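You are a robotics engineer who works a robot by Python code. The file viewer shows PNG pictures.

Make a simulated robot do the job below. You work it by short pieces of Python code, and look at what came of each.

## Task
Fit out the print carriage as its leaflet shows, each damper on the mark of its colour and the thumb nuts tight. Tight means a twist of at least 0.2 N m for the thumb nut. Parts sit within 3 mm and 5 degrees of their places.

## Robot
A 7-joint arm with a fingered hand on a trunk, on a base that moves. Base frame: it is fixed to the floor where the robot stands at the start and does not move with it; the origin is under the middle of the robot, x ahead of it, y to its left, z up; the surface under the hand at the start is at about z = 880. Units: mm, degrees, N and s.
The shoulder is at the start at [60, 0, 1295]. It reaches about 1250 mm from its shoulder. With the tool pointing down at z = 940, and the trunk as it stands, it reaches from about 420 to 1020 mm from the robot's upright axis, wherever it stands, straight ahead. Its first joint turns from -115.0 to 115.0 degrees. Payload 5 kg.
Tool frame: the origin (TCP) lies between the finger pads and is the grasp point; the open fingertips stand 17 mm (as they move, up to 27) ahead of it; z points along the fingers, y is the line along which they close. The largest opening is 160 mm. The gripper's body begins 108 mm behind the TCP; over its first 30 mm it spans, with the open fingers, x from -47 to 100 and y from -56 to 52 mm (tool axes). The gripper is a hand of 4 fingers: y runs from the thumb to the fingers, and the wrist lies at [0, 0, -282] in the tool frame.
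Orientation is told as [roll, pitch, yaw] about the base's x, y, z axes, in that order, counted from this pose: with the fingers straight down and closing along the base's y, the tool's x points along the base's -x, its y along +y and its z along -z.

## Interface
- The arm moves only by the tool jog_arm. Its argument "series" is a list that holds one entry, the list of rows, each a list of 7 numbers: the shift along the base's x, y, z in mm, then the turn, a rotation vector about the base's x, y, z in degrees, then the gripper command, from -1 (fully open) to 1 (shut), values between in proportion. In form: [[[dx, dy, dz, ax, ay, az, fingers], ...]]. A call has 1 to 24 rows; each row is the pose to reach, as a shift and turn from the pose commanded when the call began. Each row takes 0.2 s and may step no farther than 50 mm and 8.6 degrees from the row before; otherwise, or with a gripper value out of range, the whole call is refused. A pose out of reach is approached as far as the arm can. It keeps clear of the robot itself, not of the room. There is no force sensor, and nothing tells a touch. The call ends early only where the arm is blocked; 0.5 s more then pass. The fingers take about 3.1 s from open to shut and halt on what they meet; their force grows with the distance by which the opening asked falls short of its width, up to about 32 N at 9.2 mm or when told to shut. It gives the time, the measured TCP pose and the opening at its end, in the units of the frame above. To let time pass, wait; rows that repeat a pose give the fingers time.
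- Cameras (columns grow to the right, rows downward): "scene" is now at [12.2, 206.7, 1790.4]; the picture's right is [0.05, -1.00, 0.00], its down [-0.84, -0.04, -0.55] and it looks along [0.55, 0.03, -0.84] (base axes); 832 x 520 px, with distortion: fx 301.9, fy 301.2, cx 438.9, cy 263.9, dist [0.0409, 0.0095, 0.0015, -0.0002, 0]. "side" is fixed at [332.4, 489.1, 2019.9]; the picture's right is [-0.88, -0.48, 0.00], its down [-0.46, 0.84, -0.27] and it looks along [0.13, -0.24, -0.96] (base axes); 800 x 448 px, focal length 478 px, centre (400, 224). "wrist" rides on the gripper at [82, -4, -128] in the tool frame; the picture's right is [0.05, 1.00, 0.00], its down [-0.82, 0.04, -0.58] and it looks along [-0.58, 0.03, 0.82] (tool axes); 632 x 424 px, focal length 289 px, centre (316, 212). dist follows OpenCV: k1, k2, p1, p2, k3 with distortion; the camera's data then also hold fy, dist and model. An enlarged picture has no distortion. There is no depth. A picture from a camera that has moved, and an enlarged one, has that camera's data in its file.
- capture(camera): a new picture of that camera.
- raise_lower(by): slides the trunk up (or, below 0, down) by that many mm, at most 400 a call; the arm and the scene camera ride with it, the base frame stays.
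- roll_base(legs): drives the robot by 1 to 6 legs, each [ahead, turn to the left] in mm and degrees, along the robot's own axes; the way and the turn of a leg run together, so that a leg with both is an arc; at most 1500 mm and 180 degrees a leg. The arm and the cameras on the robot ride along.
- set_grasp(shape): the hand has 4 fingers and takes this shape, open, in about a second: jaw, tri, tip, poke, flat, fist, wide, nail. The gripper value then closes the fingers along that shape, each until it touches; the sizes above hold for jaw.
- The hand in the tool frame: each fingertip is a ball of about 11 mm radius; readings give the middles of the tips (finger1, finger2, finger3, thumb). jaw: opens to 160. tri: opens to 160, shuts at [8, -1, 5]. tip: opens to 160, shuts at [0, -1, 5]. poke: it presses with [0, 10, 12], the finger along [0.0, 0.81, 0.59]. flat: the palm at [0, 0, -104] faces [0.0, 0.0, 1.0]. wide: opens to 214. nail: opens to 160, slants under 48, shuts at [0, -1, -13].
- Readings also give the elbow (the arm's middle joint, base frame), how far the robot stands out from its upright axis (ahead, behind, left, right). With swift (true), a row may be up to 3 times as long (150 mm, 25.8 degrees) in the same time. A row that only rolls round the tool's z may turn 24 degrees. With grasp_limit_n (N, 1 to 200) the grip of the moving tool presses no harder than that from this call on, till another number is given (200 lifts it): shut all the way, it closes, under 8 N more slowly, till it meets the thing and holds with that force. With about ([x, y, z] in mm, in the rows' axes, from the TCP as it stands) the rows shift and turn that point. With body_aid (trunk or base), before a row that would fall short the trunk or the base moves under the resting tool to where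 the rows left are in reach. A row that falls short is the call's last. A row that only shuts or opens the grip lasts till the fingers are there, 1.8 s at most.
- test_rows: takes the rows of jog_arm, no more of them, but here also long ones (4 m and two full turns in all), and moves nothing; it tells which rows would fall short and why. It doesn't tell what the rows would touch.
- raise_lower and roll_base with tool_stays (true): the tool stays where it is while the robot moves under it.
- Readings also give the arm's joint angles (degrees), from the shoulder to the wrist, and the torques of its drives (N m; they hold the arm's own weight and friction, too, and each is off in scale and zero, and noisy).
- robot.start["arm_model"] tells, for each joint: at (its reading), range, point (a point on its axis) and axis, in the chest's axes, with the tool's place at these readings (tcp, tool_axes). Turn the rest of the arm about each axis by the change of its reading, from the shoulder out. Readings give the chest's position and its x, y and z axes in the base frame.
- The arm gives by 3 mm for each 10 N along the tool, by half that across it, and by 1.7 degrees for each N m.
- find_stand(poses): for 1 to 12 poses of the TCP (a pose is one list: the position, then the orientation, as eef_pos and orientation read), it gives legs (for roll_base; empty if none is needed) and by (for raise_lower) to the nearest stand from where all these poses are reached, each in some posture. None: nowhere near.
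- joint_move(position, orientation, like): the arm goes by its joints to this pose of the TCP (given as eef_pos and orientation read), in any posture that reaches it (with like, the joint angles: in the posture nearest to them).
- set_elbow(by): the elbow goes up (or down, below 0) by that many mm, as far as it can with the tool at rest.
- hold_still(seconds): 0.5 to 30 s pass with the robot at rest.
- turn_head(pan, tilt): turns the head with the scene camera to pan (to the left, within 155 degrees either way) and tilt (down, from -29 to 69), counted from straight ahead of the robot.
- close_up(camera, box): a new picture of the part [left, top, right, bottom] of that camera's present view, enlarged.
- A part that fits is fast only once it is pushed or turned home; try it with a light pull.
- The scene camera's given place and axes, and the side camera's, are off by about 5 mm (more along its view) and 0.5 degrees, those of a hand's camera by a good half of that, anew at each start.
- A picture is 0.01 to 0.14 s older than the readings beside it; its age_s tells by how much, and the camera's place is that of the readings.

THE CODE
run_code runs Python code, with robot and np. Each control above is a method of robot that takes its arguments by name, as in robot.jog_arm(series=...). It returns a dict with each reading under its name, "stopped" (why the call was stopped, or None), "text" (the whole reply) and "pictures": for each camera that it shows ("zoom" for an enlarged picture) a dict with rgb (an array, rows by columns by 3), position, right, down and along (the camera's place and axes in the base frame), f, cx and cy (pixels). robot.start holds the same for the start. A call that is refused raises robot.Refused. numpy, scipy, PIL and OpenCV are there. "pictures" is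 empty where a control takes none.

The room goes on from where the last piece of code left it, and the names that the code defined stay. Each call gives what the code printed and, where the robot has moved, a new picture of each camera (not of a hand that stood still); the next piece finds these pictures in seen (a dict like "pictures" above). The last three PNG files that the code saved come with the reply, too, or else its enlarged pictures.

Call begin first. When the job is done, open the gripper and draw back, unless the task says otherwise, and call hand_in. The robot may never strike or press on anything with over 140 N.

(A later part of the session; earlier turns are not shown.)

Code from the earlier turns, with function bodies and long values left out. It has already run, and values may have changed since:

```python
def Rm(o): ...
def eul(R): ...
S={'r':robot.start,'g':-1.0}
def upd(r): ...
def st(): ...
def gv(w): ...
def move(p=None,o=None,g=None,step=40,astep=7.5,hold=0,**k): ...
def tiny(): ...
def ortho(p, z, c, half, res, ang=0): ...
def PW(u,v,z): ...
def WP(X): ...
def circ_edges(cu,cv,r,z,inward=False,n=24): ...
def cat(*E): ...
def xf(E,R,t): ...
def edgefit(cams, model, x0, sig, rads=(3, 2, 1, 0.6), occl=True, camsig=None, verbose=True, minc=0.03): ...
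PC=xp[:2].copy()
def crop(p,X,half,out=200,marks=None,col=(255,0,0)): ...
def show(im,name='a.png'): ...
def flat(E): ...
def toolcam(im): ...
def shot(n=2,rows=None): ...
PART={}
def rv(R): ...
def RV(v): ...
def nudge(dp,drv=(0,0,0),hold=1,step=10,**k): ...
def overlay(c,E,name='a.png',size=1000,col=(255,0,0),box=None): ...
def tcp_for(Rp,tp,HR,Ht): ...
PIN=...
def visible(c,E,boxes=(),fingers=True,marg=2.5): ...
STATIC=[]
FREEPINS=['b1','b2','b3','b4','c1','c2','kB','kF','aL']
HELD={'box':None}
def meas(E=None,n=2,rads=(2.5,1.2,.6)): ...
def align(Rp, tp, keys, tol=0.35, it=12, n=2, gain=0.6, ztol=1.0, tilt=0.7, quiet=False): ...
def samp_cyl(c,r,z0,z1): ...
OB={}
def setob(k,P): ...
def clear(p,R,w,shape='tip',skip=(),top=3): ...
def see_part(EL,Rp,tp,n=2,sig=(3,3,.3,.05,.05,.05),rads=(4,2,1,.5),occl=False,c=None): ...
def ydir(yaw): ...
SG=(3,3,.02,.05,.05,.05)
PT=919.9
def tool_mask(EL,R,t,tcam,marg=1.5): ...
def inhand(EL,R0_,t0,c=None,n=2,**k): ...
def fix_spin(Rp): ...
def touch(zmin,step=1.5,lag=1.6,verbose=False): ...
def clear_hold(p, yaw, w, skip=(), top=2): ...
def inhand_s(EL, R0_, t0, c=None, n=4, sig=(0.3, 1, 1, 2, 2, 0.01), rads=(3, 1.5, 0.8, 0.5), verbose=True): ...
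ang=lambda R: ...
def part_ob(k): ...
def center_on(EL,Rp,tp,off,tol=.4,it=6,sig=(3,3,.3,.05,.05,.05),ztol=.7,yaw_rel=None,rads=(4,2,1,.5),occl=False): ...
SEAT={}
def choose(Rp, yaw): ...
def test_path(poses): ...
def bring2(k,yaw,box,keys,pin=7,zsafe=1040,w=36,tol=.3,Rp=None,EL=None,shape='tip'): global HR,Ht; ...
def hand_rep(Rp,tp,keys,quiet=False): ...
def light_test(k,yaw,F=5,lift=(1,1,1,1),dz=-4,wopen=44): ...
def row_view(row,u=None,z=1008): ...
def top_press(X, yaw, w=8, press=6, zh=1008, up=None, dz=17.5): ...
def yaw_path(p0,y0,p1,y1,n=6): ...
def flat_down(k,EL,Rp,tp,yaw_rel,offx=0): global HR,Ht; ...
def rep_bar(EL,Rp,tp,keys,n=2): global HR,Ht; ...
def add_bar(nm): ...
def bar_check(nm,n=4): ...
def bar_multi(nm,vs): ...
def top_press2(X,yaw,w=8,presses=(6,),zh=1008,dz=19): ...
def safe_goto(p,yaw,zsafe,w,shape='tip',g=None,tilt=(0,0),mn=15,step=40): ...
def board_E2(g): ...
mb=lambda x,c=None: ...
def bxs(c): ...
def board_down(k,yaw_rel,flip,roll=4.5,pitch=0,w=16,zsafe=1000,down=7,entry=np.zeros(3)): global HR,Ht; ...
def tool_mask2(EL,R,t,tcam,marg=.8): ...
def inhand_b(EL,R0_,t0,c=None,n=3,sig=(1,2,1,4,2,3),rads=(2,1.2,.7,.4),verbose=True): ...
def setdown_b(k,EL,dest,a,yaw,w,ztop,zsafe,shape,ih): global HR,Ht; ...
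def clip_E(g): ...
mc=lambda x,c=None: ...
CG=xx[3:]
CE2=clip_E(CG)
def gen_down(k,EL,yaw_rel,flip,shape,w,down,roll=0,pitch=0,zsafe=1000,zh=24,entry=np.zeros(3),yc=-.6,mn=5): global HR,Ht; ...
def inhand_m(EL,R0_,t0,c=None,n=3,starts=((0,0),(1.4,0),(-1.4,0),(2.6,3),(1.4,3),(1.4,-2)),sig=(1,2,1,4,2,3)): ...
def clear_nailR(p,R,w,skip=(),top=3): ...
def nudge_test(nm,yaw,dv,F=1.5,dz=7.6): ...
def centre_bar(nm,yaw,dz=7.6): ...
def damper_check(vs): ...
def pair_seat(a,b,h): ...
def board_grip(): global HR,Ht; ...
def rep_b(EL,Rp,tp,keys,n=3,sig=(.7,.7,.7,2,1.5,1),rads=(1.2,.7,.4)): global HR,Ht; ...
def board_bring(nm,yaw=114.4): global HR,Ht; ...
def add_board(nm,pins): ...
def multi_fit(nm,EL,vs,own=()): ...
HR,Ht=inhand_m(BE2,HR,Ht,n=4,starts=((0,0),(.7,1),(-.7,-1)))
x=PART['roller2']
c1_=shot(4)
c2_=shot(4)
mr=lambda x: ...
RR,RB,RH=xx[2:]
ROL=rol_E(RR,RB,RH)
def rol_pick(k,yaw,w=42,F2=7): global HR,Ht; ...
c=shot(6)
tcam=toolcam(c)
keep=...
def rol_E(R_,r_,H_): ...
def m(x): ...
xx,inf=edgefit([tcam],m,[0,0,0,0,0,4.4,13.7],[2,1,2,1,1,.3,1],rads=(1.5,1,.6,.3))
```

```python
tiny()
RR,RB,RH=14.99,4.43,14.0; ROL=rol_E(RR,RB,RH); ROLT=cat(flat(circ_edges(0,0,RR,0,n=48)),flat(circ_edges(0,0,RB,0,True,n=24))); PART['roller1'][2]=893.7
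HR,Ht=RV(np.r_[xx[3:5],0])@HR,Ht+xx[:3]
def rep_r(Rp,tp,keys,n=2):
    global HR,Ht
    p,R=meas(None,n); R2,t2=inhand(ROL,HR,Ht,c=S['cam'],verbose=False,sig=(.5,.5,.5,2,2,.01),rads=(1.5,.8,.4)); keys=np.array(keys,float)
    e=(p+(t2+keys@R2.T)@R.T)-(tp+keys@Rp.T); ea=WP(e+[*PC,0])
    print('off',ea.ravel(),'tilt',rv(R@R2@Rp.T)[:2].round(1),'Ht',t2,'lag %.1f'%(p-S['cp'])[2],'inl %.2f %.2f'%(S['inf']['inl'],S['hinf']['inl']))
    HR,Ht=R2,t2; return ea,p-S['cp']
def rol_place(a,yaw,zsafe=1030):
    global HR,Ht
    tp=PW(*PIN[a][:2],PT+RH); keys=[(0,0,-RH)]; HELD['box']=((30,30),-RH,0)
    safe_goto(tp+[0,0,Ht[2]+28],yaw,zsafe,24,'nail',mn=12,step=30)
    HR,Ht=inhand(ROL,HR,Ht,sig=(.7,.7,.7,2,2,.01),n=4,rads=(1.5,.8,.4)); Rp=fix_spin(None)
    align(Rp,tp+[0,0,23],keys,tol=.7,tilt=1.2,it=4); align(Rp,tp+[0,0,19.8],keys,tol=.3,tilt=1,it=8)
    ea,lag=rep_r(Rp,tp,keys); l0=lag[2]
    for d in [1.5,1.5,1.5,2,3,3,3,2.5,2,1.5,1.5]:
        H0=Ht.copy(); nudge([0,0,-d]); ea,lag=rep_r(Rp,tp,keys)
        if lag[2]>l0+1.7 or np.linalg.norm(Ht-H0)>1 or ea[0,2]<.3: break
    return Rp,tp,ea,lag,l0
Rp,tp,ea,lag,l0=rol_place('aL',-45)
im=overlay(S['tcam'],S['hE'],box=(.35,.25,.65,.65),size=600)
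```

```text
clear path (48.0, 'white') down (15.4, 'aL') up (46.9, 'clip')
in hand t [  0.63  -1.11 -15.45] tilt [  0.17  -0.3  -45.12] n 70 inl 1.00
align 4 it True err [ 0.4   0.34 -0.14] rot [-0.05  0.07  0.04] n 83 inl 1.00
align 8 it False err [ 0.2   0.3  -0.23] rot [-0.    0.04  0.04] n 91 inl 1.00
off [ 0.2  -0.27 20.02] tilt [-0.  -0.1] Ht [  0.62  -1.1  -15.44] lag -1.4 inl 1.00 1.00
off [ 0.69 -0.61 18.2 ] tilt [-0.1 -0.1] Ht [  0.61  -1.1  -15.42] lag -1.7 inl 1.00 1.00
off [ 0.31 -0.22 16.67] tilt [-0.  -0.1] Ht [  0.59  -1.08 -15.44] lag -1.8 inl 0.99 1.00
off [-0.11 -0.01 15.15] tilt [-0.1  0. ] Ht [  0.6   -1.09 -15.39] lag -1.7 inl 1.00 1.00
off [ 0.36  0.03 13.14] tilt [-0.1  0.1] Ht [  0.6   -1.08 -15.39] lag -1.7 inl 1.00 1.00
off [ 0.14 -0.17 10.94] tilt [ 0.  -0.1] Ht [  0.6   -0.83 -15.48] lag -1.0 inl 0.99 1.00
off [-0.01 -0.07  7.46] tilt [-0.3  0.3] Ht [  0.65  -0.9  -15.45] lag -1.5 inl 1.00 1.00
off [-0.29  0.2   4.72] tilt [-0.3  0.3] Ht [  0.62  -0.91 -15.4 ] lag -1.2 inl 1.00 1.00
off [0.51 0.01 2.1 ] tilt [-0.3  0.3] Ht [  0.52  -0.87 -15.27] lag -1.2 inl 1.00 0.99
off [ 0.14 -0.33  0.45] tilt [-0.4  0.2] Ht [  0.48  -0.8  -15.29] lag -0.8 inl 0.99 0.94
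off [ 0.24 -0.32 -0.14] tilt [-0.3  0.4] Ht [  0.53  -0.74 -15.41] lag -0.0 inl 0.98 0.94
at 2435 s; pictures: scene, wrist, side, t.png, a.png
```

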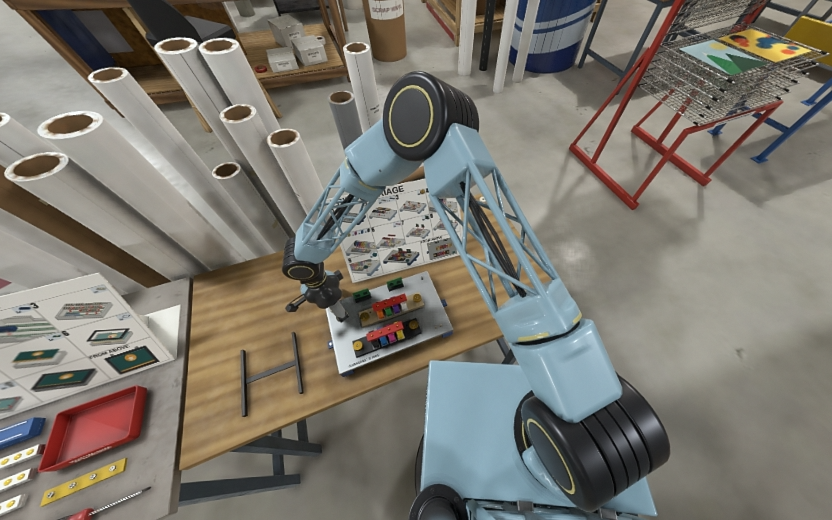

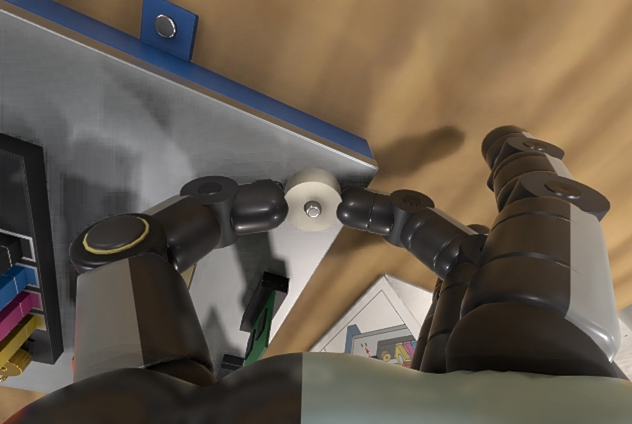

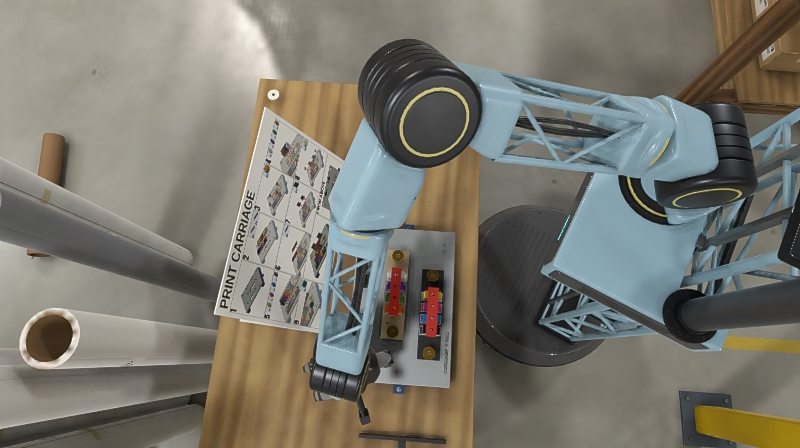

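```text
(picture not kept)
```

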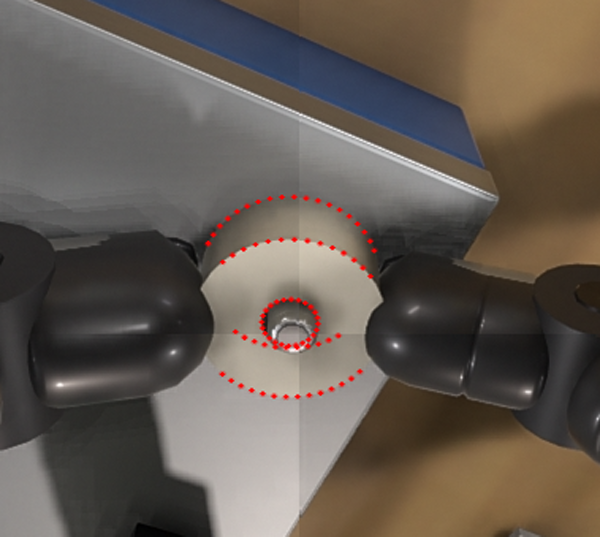

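```python
tiny()
def rol_check(a,n=4):
    tp=PW(*PIN[a][:2],PT+RH); p,R=meas(n=n); c=S['cam']; E=cat(flat(circ_edges(0,0,RR,0,n=48)),circ_edges(0,0,RR,-RH,True,n=48))
    oth=[b for b in STATIC if np.linalg.norm(b[1][:2]-tp[:2])>5]; Ew=visible(c,xf(E,np.eye(3),tp),oth)
    xx,inf=edgefit([c],lambda x:(Ew[0]+x,Ew[1],Ew[2]),np.zeros(3),[1,1,.1],rads=(1.5,.8,.4),verbose=False); print(a,WP(xx+[*PC,0]),inf['n'],'%.2f'%inf['inl']); return xx
def rol_done(a,nm):
    move(g=gv(38),hold=3); HELD['box']=None; nudge([0,0,32],step=8); tp=PW(*PIN[a][:2],PT+RH)
    STATIC.append((np.eye(3),tp,(28,28),-RH,0)); FREEPINS.remove(a); setob(nm,samp_cyl(tp,15,PT,PT+RH)); rol_check(a)
rol_done('aL','rolL')
x=PART['roller1']
safe_goto(PW(60,-30,1035),-60,1035,38,'nail',mn=12)
safe_goto(PW(450,40,1020),-195,1035,42,'nail',g=gv(42),mn=12); st(); print(S['r']['elbow'])
for yy in (-195,-170,-150): print(yy,test_path([(PW(520,200,990),[0,0,yy]),(np.r_[x[:2],960],[0,0,yy]),(np.r_[x[:2],877],[0,0,yy])]).split('\n')[0],clear_nailR(np.r_[x[:2],878],Rm([0,0,yy]),42,['roller1']))
```

```text
aL [ 0.33 -0.13 -0.04] 65 1.00
clear path (53.2, 'purple') down (54.8, 'white') up (34.8, 'rolL')
clear path (54.4, 'white') down (inf, 'H1') up (99, '')
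t 2446.9 pos [606.4, -5.2, 1018.8] ori [-0.1, 0.1, 165.2] w 40.0 q [12.6, 35.4, 14.2, 121.4, -19.3, 25.2, 121.5] tq [-3.51, -30.76, 3.83, -8.74, -0.01, -0.15, -0.33]
[378.8, -59.9, 1701.8]
-195 every row is in reach [(inf, 'H1'), (inf, 'H2'), (inf, 'aL')]
-170 every row is in reach [(103.9, 'foot'), (inf, 'H1'), (inf, 'H2')]
-150 every row is in reach [(93.2, 'foot'), (inf, 'H1'), (inf, 'H2')]
at 2447 s; pictures: scene, wrist, side, t.png
```

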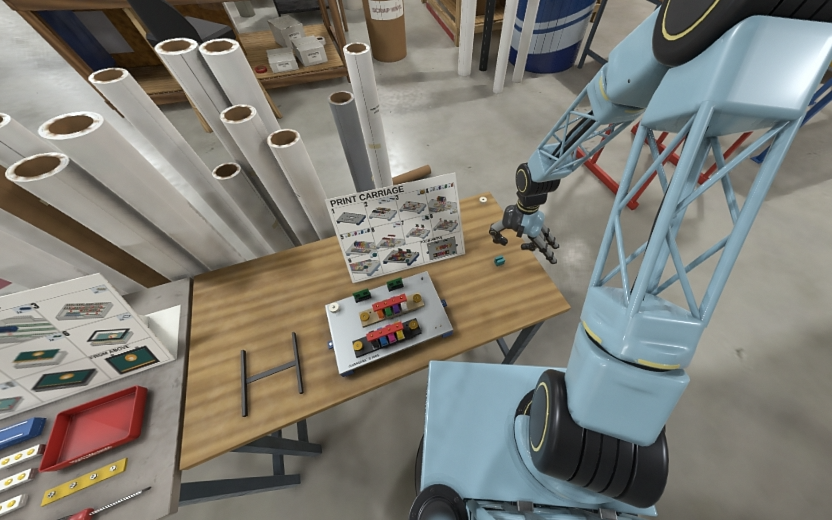

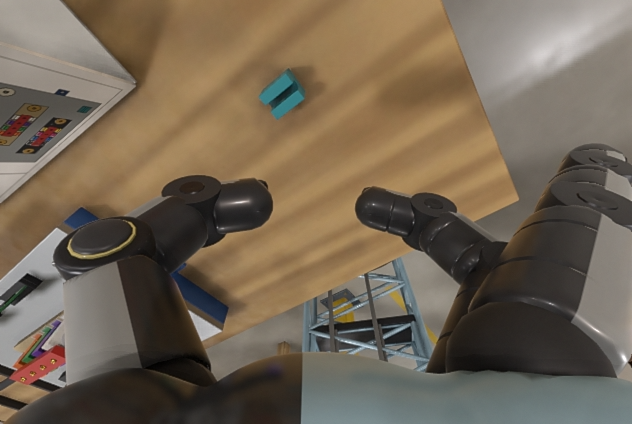

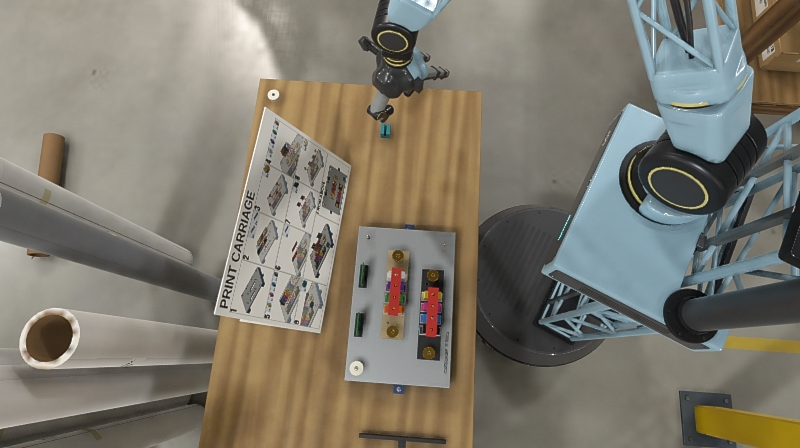

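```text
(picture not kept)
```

```python
tiny()
safe_goto(PW(530,200,990),-195,990,42,'nail',mn=15)
safe_goto(np.r_[x[:2],912],-195,970,42,'nail',mn=15); st()
rol_pick('roller1',-195)
HR,Ht=inhand(ROL,HR,Ht,sig=(.7,.7,.7,2,2,.01),n=4,rads=(1.5,.8,.4))
im=overlay(S['tcam'],S['hE'],box=(.38,.25,.62,.6),size=500)
```

```text
clear path (95.0, 'leaflet') down (inf, 'H1') up (99, '')
clear path (77.2, 'roller1') down (22.0, 'roller1') up (99, '')
t 2451.3 pos [942.4, 66.1, 910.3] ori [0.0, 0.0, 165.1] w 40.0 q [2.6, 73.3, 15.8, 53.7, -18.5, 55.0, 117.8] tq [-3.46, -47.81, 4.68, -13.47, 0.16, -0.22, -0.23]
centred 2 [-0.44  0.25 -1.58] dyaw 0.0 part [942.39  65.29 893.7 ] inl 0.99
centred 1 [-0.09 -0.17  0.27] dyaw 0.0 part [943.11  65.18 893.7 ] inl 0.99
down [942.5   64.69 879.16] [-1.07  0.51  0.05] [ -1.01  -0.56 -14.54]
in hand [ -1.44  -0.78 -14.57] lean x,y 0.0 -0.3 scale 0.010 inl 1.00
in hand [ -1.4   -0.35 -14.32] lean x,y -0.0 0.4 scale 0.008 inl 1.00
w 24.0 [[  0.6  22.  -12.2]
 [  0.  -25.9 -13.9]]
in hand t [ -0.79  -0.37 -15.19] tilt [  0.09  -0.63 165.12] n 71 inl 1.00
at 2461 s; pictures: scene, wrist, side, t.png, a.png
```

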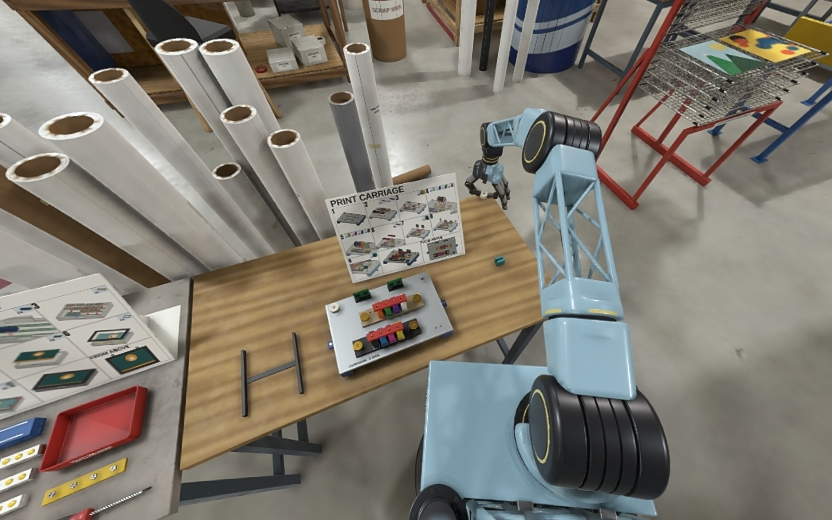

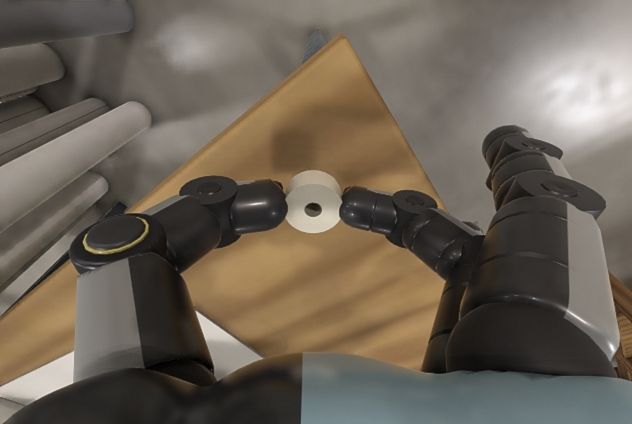

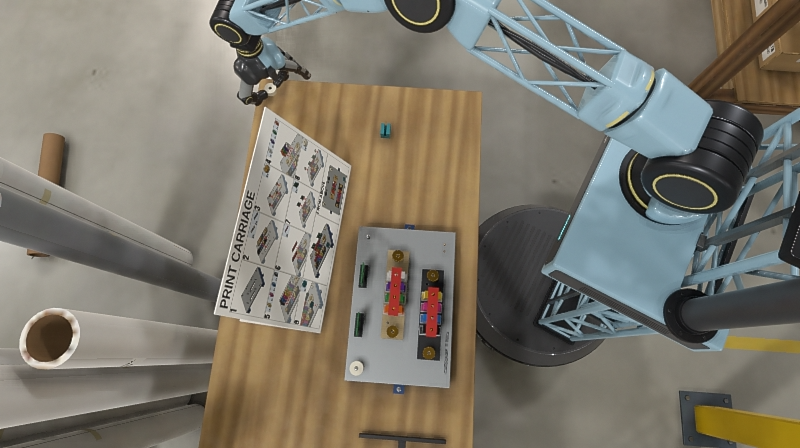

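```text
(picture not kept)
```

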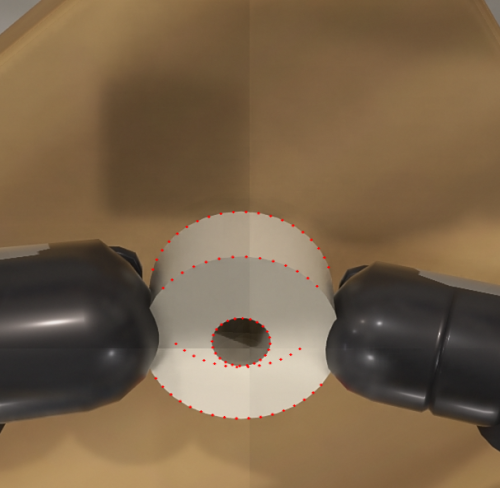

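```python
tiny()
safe_goto(PW(520,150,980),-195,960,24,'nail',mn=15,step=30)
safe_goto(PW(330,10,1010),-195,1000,24,'nail',mn=15,step=30); st(); print(S['r']['elbow'])
tx=test_path([(PW(148,89.5,1010),[0,0,-194]),(PW(148,89.5,918),[0,0,-194])]); print(tx); assert tx.startswith('every')
Rp,tp,ea,lag,l0=rol_place('aR',-194,zsafe=1005); st(); print(S['r']['elbow'])
im=overlay(S['tcam'],S['hE'],box=(.35,.25,.65,.65),size=600)
```

```text
clear path (103.9, 'leaflet') down (inf, 'H1') up (inf, 'H1')
clear path (92.9, 'leaflet') down (inf, 'H1') up (inf, 'H1')
t 2467.8 pos [527.8, 92.0, 1007.8] ori [0.0, 0.0, 165.1] w 24.1 q [-1.3, 32.4, 11.1, 131.0, -19.4, 18.0, 134.1] tq [-2.65, -28.42, 3.2, -5.34, 0.26, 0.16, -0.2]
[361.2, 16.3, 1715.6]
every row is in reach
fingertips at the last pose, as now bent (base frame): [[531.0, 191.0, 912.0], [520.0, 268.0, 929.0], [473.0, 205.0, 913.0], [531.0, 315.0, 931.0]]
clear path (53.2, 'boardR') down (15.9, 'aR') up (99, '')
in hand t [ -0.48  -1.07 -15.39] tilt [ -0.24   1.42 165.11] n 73 inl 1.00
align 4 it False err [-0.11  1.51 -0.69] rot [ 0.45 -0.05 -0.02] n 71 inl 0.94
align 3 it True err [-0.26 -0.01  0.07] rot [ 0.43 -0.02  0.06] n 67 inl 0.93
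off [ 0.17  0.33 19.87] tilt [-0.5 -0.1] Ht [ -0.4   -1.09 -15.53] lag -1.0 inl 0.93 1.00
off [-0.34  0.53 18.05] tilt [-0.6 -0. ] Ht [ -0.38  -1.09 -15.56] lag -1.4 inl 0.92 1.00
off [ 0.55  0.31 16.81] tilt [-0.4  0.3] Ht [ -0.37  -1.1  -15.57] lag -1.1 inl 0.93 1.00
off [ 0.07  0.51 14.78] tilt [-0.5  0.4] Ht [ -0.38  -1.08 -15.59] lag -1.7 inl 0.91 1.00
off [-0.25  0.27 13.11] tilt [-0.4  1.3] Ht [ -0.36  -1.03 -15.68] lag -1.5 inl 0.91 0.99
off [-0.48 -0.35 10.23] tilt [-0.6  0. ] Ht [ -0.36  -1.11 -15.61] lag -1.2 inl 0.91 1.00
off [-0.5  -0.41  7.15] tilt [-0.2 -0.1] Ht [ -0.4   -1.01 -15.66] lag -1.4 inl 0.83 0.99
off [-0.75 -0.39  3.53] tilt [0. 0.] Ht [ -0.42  -0.98 -15.59] lag -1.9 inl 0.90 0.99
off [-0.94 -0.18  2.14] tilt [ 0.2 -0.2] Ht [ -0.44  -0.9  -15.65] lag -0.9 inl 0.85 0.99
off [-0.52  0.32  0.2 ] tilt [ 0.3 -0.2] Ht [ -0.41  -0.85 -15.74] lag -0.9 inl 0.93 0.92
t 2479.6 pos [525.5, 288.5, 919.2] ori [-0.6, 0.1, 166.0] w 24.4 q [-26.2, 45.9, 6.3, 119.7, -16.7, 14.6, 150.7] tq [-3.25, -34.97, 2.97, -6.11, 0.37, -0.25, -0.28]
[404.7, 175.6, 1634.5]
at 2480 s; pictures: scene, wrist, side, t.png, a.png
```

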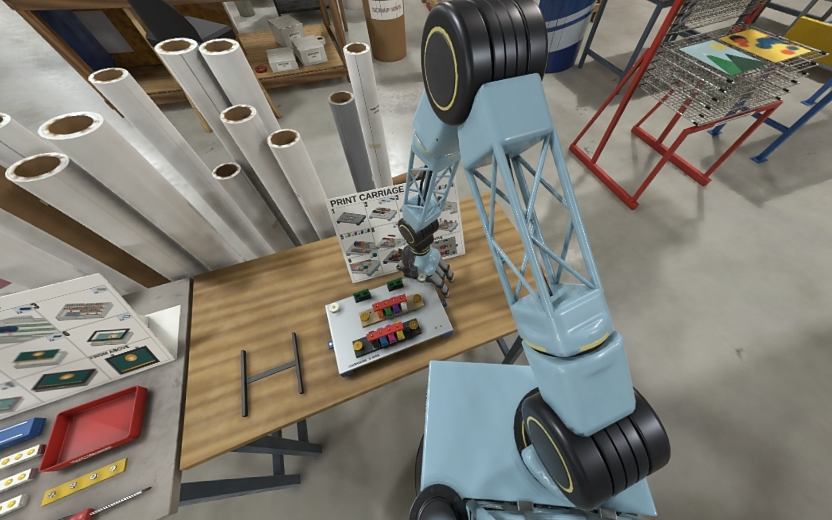

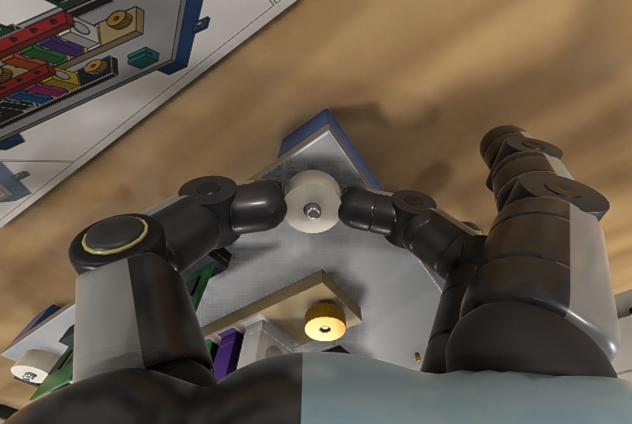

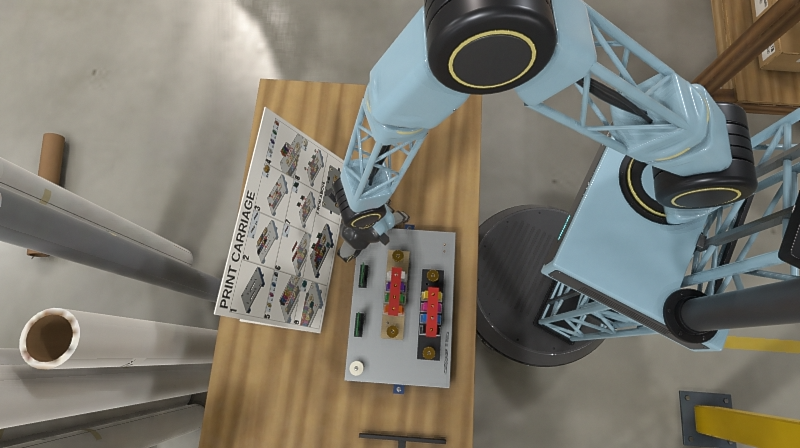

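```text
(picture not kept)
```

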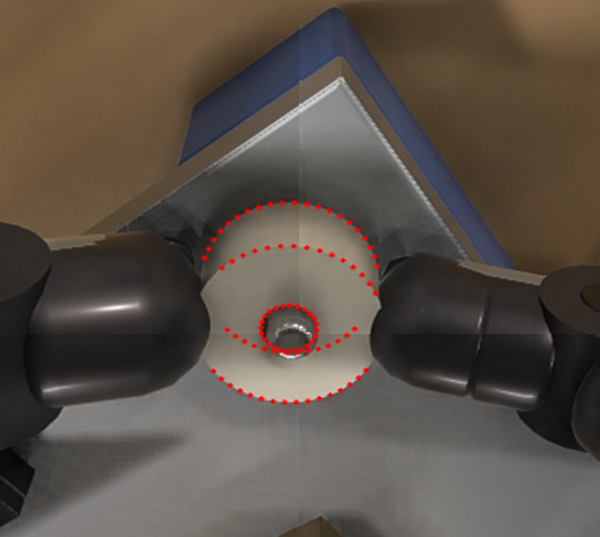

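```python
tiny()
rol_done('aR','rolR')
safe_goto(PW(300,-10,1030),-100,1020,38,'nail',mn=12)
upd(robot.set_grasp(shape='tip')); S['g']=-1; move(g=gv(50),hold=4,grasp_limit_n=40)
for a,nm in (('aR','rolR'),('aL','rolL')):
    print(a,[(yy,clear(PW(*PIN[a][:2],PT+RH+17),yy,5,'tip',skip=[a,nm,'plate'],top=1)[0]) for yy in (-120,-45,-20,24,70,114)])
```

```text
aR [-0.03 -0.12  0.02] 66 1.00
clear path (65.1, 'boardR') down (106.0, 'leaflet') up (29.1, 'boardR')
aR [(-120, (7.2, 'leaflet')), (-45, (-9.9, 'leaflet')), (-20, (7.3, 'leaflet')), (24, (14.9, 'purple')), (70, (-10.9, 'barR')), (114, (29.5, 'nut2'))]
aL [(-120, (23.6, 'boardL')), (-45, (50.6, 'boardL')), (-20, (37.2, 'boardL')), (24, (16.8, 'boardL')), (70, (34.6, 'boardL')), (114, (16.0, 'nut4'))]
at 2492 s; pictures: scene, wrist, side, t.png
```

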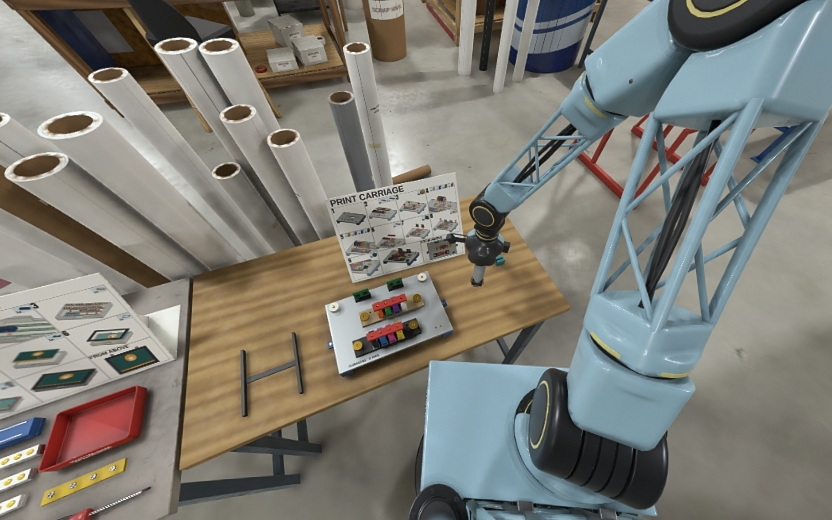

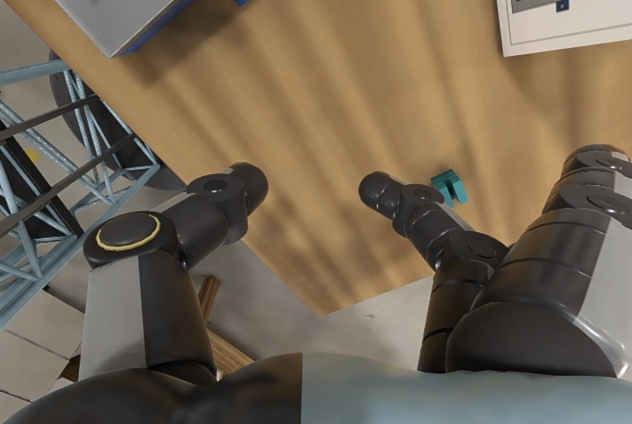

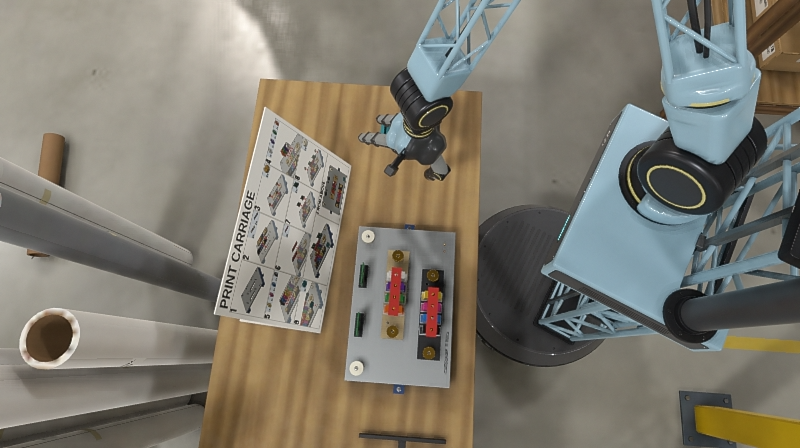

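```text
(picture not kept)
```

```python
tiny()
for a,yy in (('aL',-45),('aR',114)):
    X=PW(*PIN[a][:2],PT+RH)
    safe_goto(PW(0,-30,1040),-45 if a=='aL' else 40,1040,5,'tip',g=gv(5),mn=15)
    safe_goto(X+[0,0,45],yy,1040,5,'tip',mn=15)
    top_press2(X,yy,w=5,presses=(5.5,),zh=975)
    move(S['cp']+[0,0,8],g=gv(50),hold=4); rol_check(a)
```

```text
clear path (43.8, 'barF') down (43.8, 'barF') up (inf, 'H1')
clear path (43.0, 'barR') down (23.5, 'aL') up (99, '')
touch at 18.420156063941022 lag 0.6 (free -1.8)
pressed [ 0.04  0.35 -1.57] lag 2.7 w 5.9
aL [ 0.4   0.01 -0.01] 67 1.00
clear path (41.7, 'orange') down (47.4, 'barF') up (39.3, 'aL')
clear path (39.7, 'white') down (23.5, 'aR') up (99, '')
touch at 17.6828292750846 lag 1.2 (free -0.6)
pressed [-0.33 -1.2  -1.04] lag 5.1 w 5.0
aR [-0.25 -0.29  0.01] 68 1.00
at 2528 s; pictures: scene, wrist, side, t.png
```

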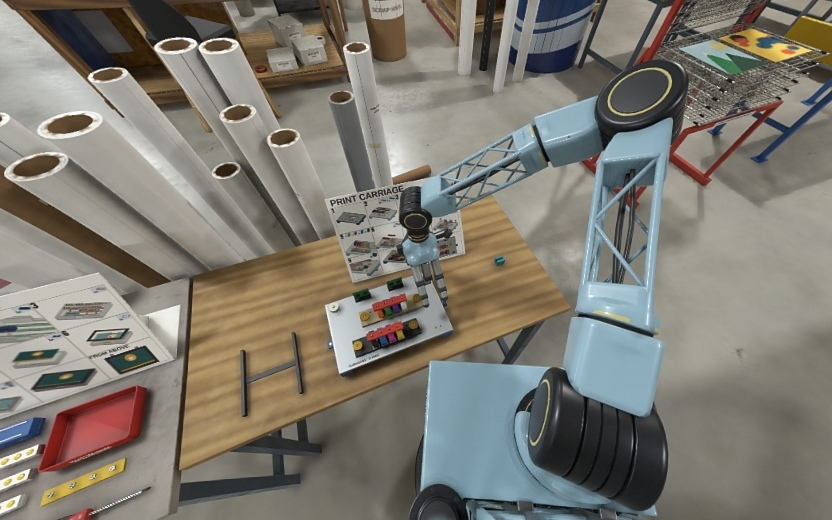

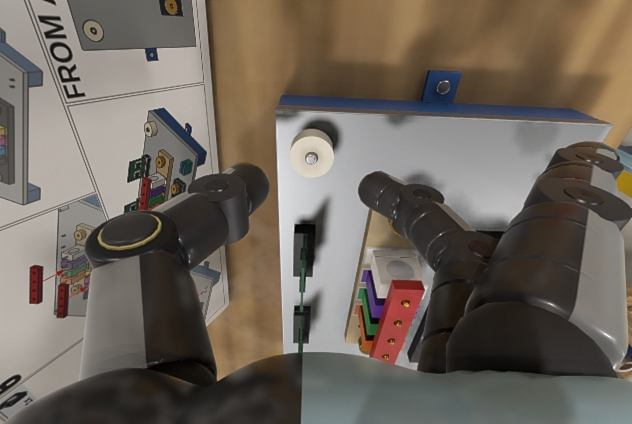

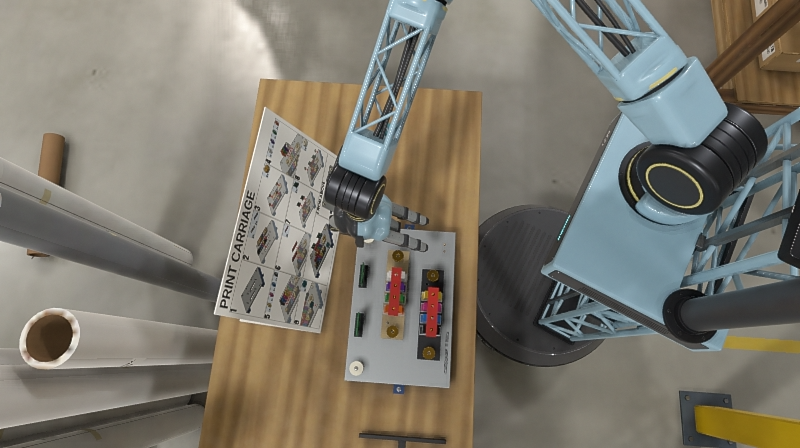

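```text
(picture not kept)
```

```python
tiny()
safe_goto(PW(330,40,1000),114.4,1000,38,'tip',g=gv(38),mn=12)
gen_down('clip',CE2,0,0,'tip',38,9.5,roll=3,zsafe=965,yc=-.3)
move(g=1,hold=8,grasp_limit_n=8); move(g=1,hold=4,grasp_limit_n=25); upd(robot.hold_still(seconds=1.5)); nudge([0,0,20],step=6)
HR,Ht=inhand_m(CE2,HR,Ht,n=4); del OB['clip']; print(S['r']['gripper_width'])
im=overlay(S['tcam'],S['hE'],box=(.38,.25,.62,.6),size=600)
R0_,tp=SEAT['clip']; Rp=choose(R0_,114.4); pt,Rt=tcp_for(Rp,tp,HR,Ht); e=eul(Rt); print(pt,e,clear_hold(pt,Rt,24,['c1','c2'],3))
print(test_path([(np.r_[S['cp'][:2],972],e),(np.r_[pt[:2],972],e),(pt-[0,0,6],e)]))
```

```text
clear path (49.0, 'aR') down (inf, 'H1') up (45.4, 'aR')
yaw 114.5 grasp clear [(91.9, 'leaflet'), (96.9, 'foot'), (inf, 'H1')]
clear path (42.6, 'clip') down (10.2, 'clip') up (99, '')
centred 1 [-0.48  0.36  0.69] dyaw -0.2 part [633.23  16.03 905.68] inl 0.96
centred 2 [ 0.41 -0.02 -0.53] dyaw -0.2 part [632.24  16.34 906.16] inl 0.92
[ 0.2  -0.21 -3.97] [ 2.79 -0.17  0.18]
in hand [ 0.54  0.32 -5.21] eul [ 3.57 -0.34  0.01] n 87 inl 1.00
20.4
[356.66 226.19 940.65] [  3.57   0.34 114.59] [(0.1, 'plate'), (36.8, 'tan'), (41.3, 'black')]
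every row is in reach
fingertips at the last pose, as now bent (base frame): [[281.0, 160.0, 936.0], [338.0, 219.0, 929.0], [257.0, 215.0, 935.0], [375.0, 236.0, 929.0]]
at 2542 s; pictures: scene, wrist, side, t.png, a.png
```

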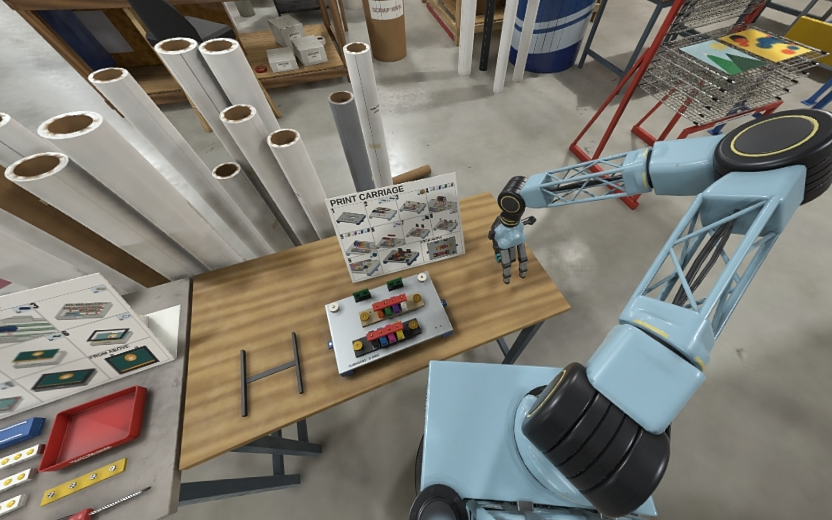

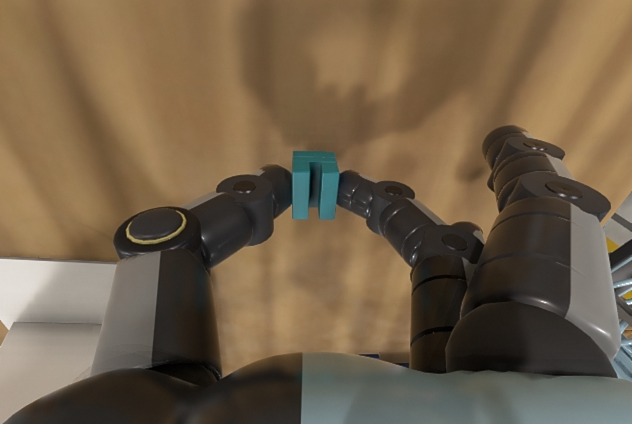

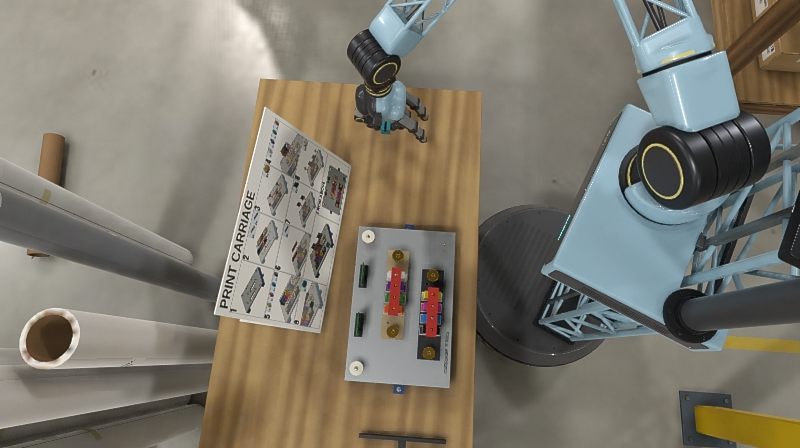

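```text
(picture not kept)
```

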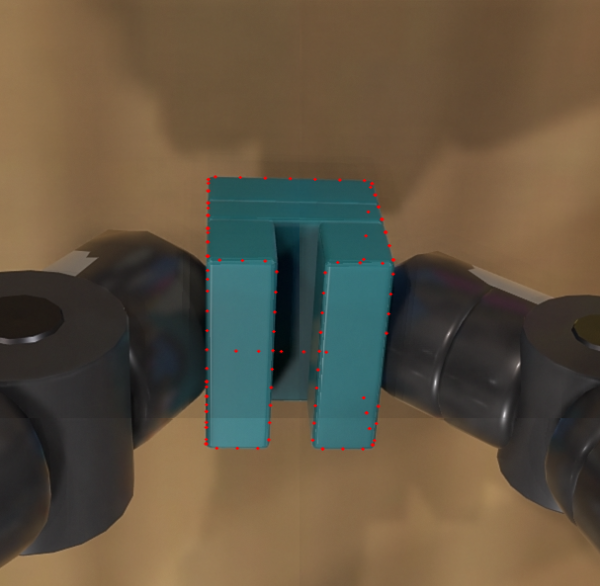

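```python
tiny()
KC=[(-8,0,-CG[2]),(8,0,-CG[2])]; CB=((30,24),-CG[2],0); HELD['box']=CB
safe_goto(pt+[0,0,19],e[2],972,22,'tip',tilt=e[:2],mn=10,step=30); st()
HR,Ht=inhand_b(CE2,HR,Ht,n=4,sig=(.5,.7,.5,2,2,2),rads=(1.2,.7,.4))
align(Rp,tp+[0,0,12],KC,tol=.8,it=3,quiet=True); align(Rp,tp+[0,0,8.8],KC,tol=.3,ztol=.7,it=10)
ea,lag=rep_b(CE2,Rp,tp,KC,sig=(.4,.5,.4,1.5,1.5,1)); l0=lag[2]
for d in [1.5,1.5,1.5,1.5,2,2,1.5,1.5]:
    H0=Ht.copy(); nudge([0,0,-d]); ea,lag=rep_b(CE2,Rp,tp,KC,sig=(.4,.5,.4,1.5,1.5,1))
    if lag[2]>l0+2 or np.linalg.norm(Ht-H0)>1 or abs(ea[0,2]-ea[1,2])>1.2: break
im=overlay(S['tcam'],S['hE'],box=(.35,.2,.65,.6),size=700)
```

```text
clear path (30.4, 'c2') down (19.1, 'plate') up (103.0, 'leaflet')
t 2546.7 pos [356.2, 225.1, 958.4] ori [3.8, 0.3, 114.6] w 20.6 q [18.5, 63.9, 62.5, 141.7, -89.1, 53.1, -89.5] tq [-4.26, -26.98, 14.94, 2.48, 0.23, 0.2, -0.4]
in hand [ 0.66  0.31 -5.53] eul [ 3.58 -0.32  0.  ] n 89 inl 0.98
align 10 it False err [ 0.74 -0.87 -0.15  0.75 -0.86 -0.11] rot [ 0.03  0.27 -0.06] n 106 inl 0.96
off [-1.13 -0.41  8.78 -1.13 -0.44  8.79] rot [ 0.1 -0.1  0.1] Ht [ 0.63  0.37 -5.4 ] lag -1.3 inl 0.96 1.00 73
off [-1.16 -0.25  6.87 -1.16 -0.27  6.9 ] rot [ 0.2 -0.2  0.1] Ht [ 0.65  0.36 -5.41] lag -1.8 inl 0.95 0.99 89
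off [-0.83 -0.04  6.46 -0.83 -0.08  6.31] rot [-0.4 -0.6  0.1] Ht [ 0.59  0.44 -5.52] lag -0.9 inl 0.96 1.00 89
off [-0.64  0.16  3.92 -0.64  0.13  3.77] rot [-0.3 -0.6  0.1] Ht [ 0.67  0.43 -5.52] lag -1.9 inl 0.96 0.99 89
off [-0.58  0.31  2.79 -0.58  0.27  2.6 ] rot [-0.4 -0.7  0.1] Ht [ 0.6   0.43 -5.5 ] lag -1.5 inl 0.96 1.00 89
off [-0.39  0.43  0.51 -0.39  0.4   0.4 ] rot [-0.2 -0.6  0.1] Ht [ 0.61  0.45 -5.54] lag -1.8 inl 0.96 0.98 89
off [-0.09  0.19  0.44 -0.09  0.15  0.44] rot [ 0.2 -0.4  0.1] Ht [ 0.73  0.47 -5.69] lag 0.0 inl 0.96 0.99 89
off [-0.01  0.19  0.41 -0.01  0.17  0.44] rot [ 0.3 -0.4  0.1] Ht [ 0.71  0.59 -5.93] lag 1.3 inl 0.97 0.99 89
at 2556 s; pictures: scene, wrist, side, t.png, a.png
```

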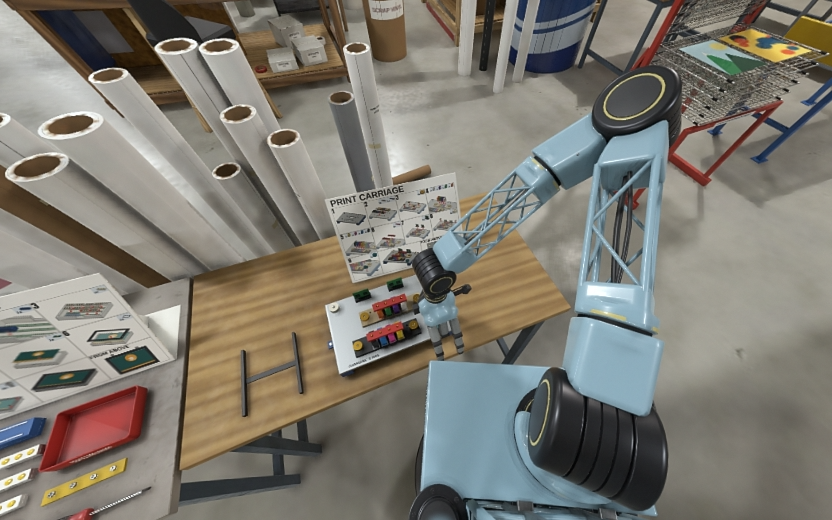

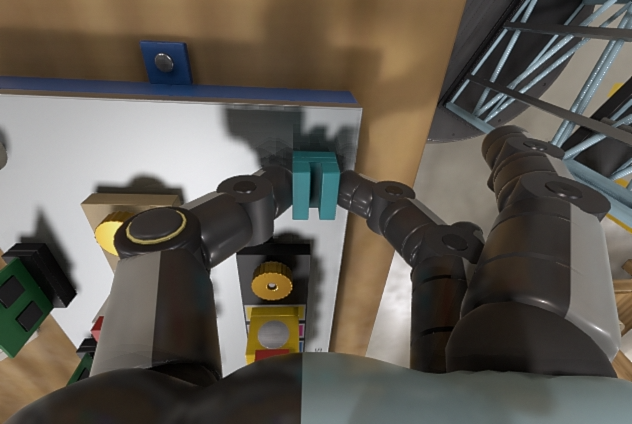

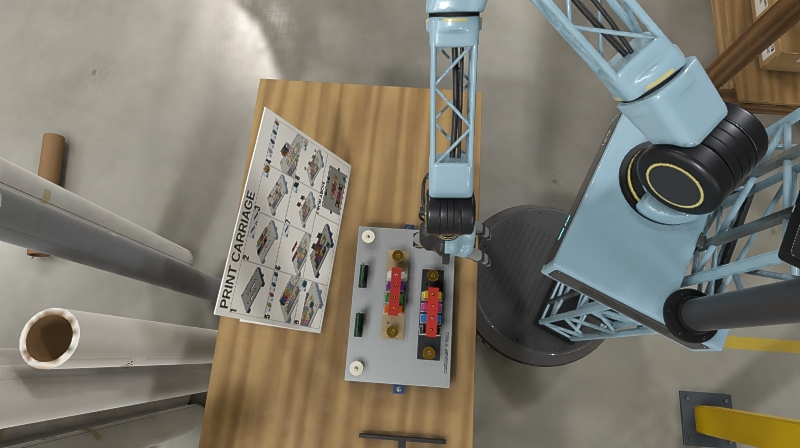

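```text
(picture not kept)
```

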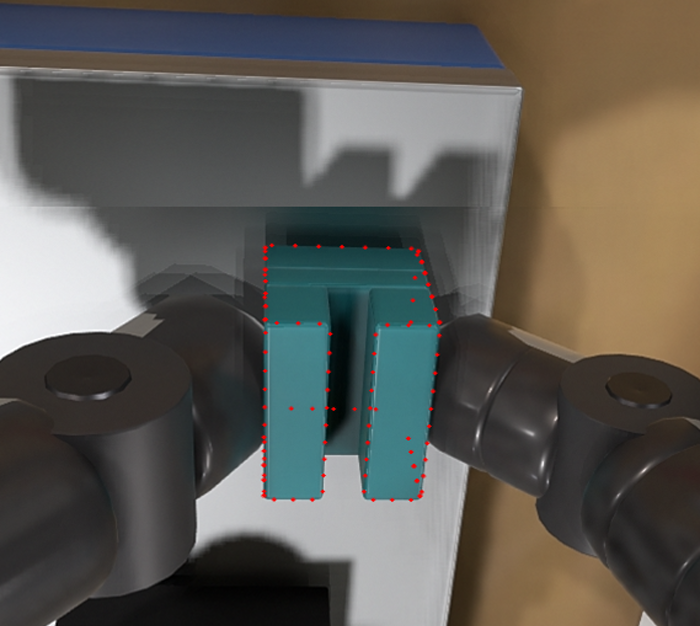

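```python
tiny()
for pr in (4.2,5.6):
    nudge([0,0,lag[2]-l0-pr-.3],hold=2); ea,lag=rep_b(CE2,Rp,tp,KC,sig=(.4,.5,.4,1.5,1.5,1))
nudge([0,0,lag[2]-l0-.8]); move(g=gv(38),hold=3); HELD['box']=None; nudge([0,0,32],step=8)
R0_,tp=SEAT['clip']; STATIC.append((R0_,tp,*CB)); PART['clip']=np.r_[tp,ang(R0_)]; part_ob('clip')
for k in ('c1','c2'): FREEPINS.remove(k); OB.pop(k)
vs=[]; move(np.r_[S['cp'][:2],975],[0,0,114.4],g=gv(60),hold=3); meas(n=4); vs.append(S['cam'])
safe_goto(PW(160,-60,1000),70,1000,60,'tip',mn=10); meas(n=4); vs.append(S['cam'])
xx,E=multi_fit('clip',CE2,vs)
show(np.hstack([crop(c,tp-[0,0,13],32,500) for c in vs]))
```

```text
off [-0.09  0.24  0.37 -0.09  0.2   0.38] rot [ 0.2 -0.4  0.1] Ht [ 0.66  0.71 -6.32] lag 2.7 inl 0.96 0.99 89
off [-0.05  0.21  0.43 -0.05  0.17  0.4 ] rot [ 0.1 -0.4  0.1] Ht [ 0.66  0.81 -6.72] lag 4.2 inl 0.97 0.98 89
clear path (36.1, 'clip') down (36.1, 'clip') up (36.4, 'clip')
med [0.06, 0.05] inl [0.99, 0.94]
clip off [ 0.23 -0.12  0.77] rot [-0.19  0.11  0.12]
at 2565 s; pictures: scene, wrist, side, t.png, a.png
```

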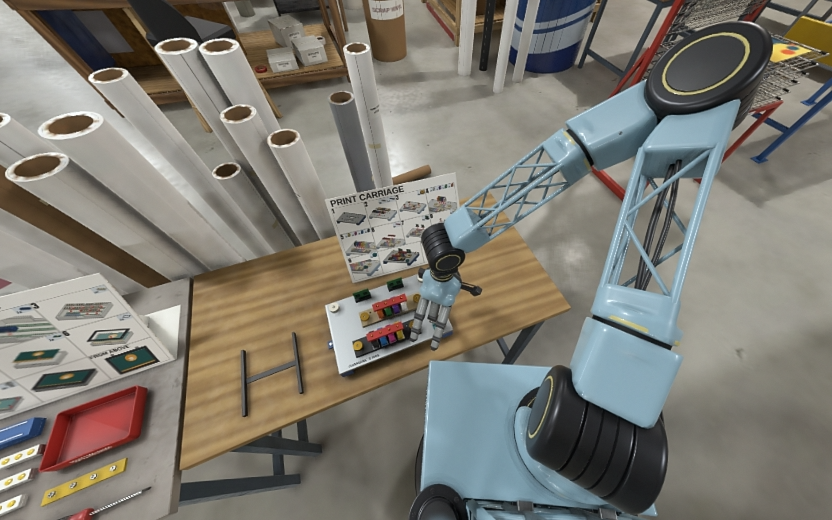

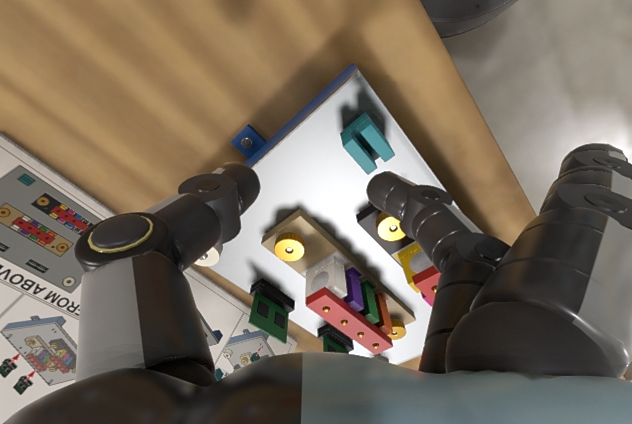

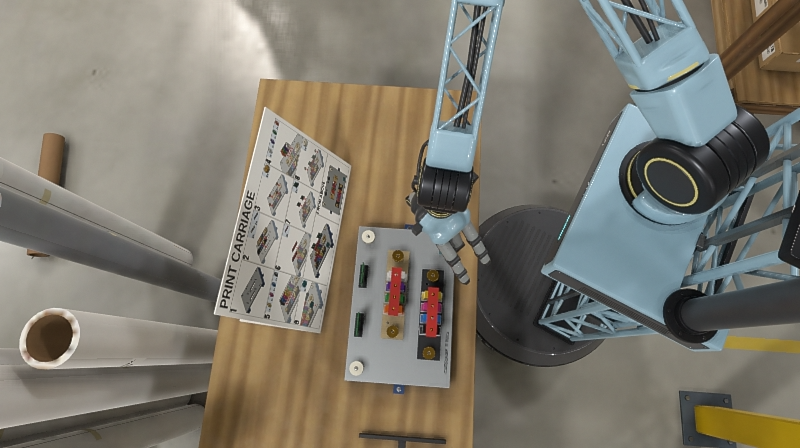

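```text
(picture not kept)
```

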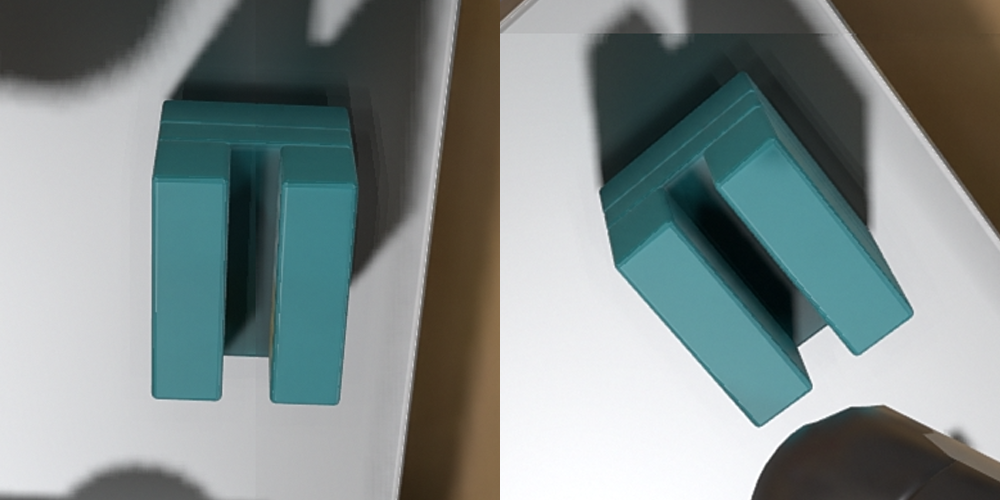

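```python
tiny()
safe_goto(PW(0,30,1130),24.4,1100,150,'tip',g=gv(150),mn=12); move(hold=4)
p,R=meas(n=4); top=S['cam']
safe_goto(PW(420,-40,1080),24.4,1130,150,'tip',mn=12)
im1=ortho(top,945,PW(0,0,0),(200,135),.33,24.6)[0]; show(im1,'top.png')
z=robot.close_up(camera='scene',box=[325,170,475,290])['pictures']['zoom']; print(z['rgb'].shape)
show(z['rgb'],'leaf.png')
z2=robot.close_up(camera='side',box=[300,140,380,230])['pictures']['zoom']; show(np.rot90(z2['rgb'],-1),'above.png')
```

```text
clear path (inf, 'H1') down (inf, 'H1') up (57.7, 'clip')
clear path (inf, 'H1') down (inf, 'H1') up (99, '')
(518, 832, 3)
at 2574 s; pictures: scene, wrist, side, top.png, leaf.png, above.png
```

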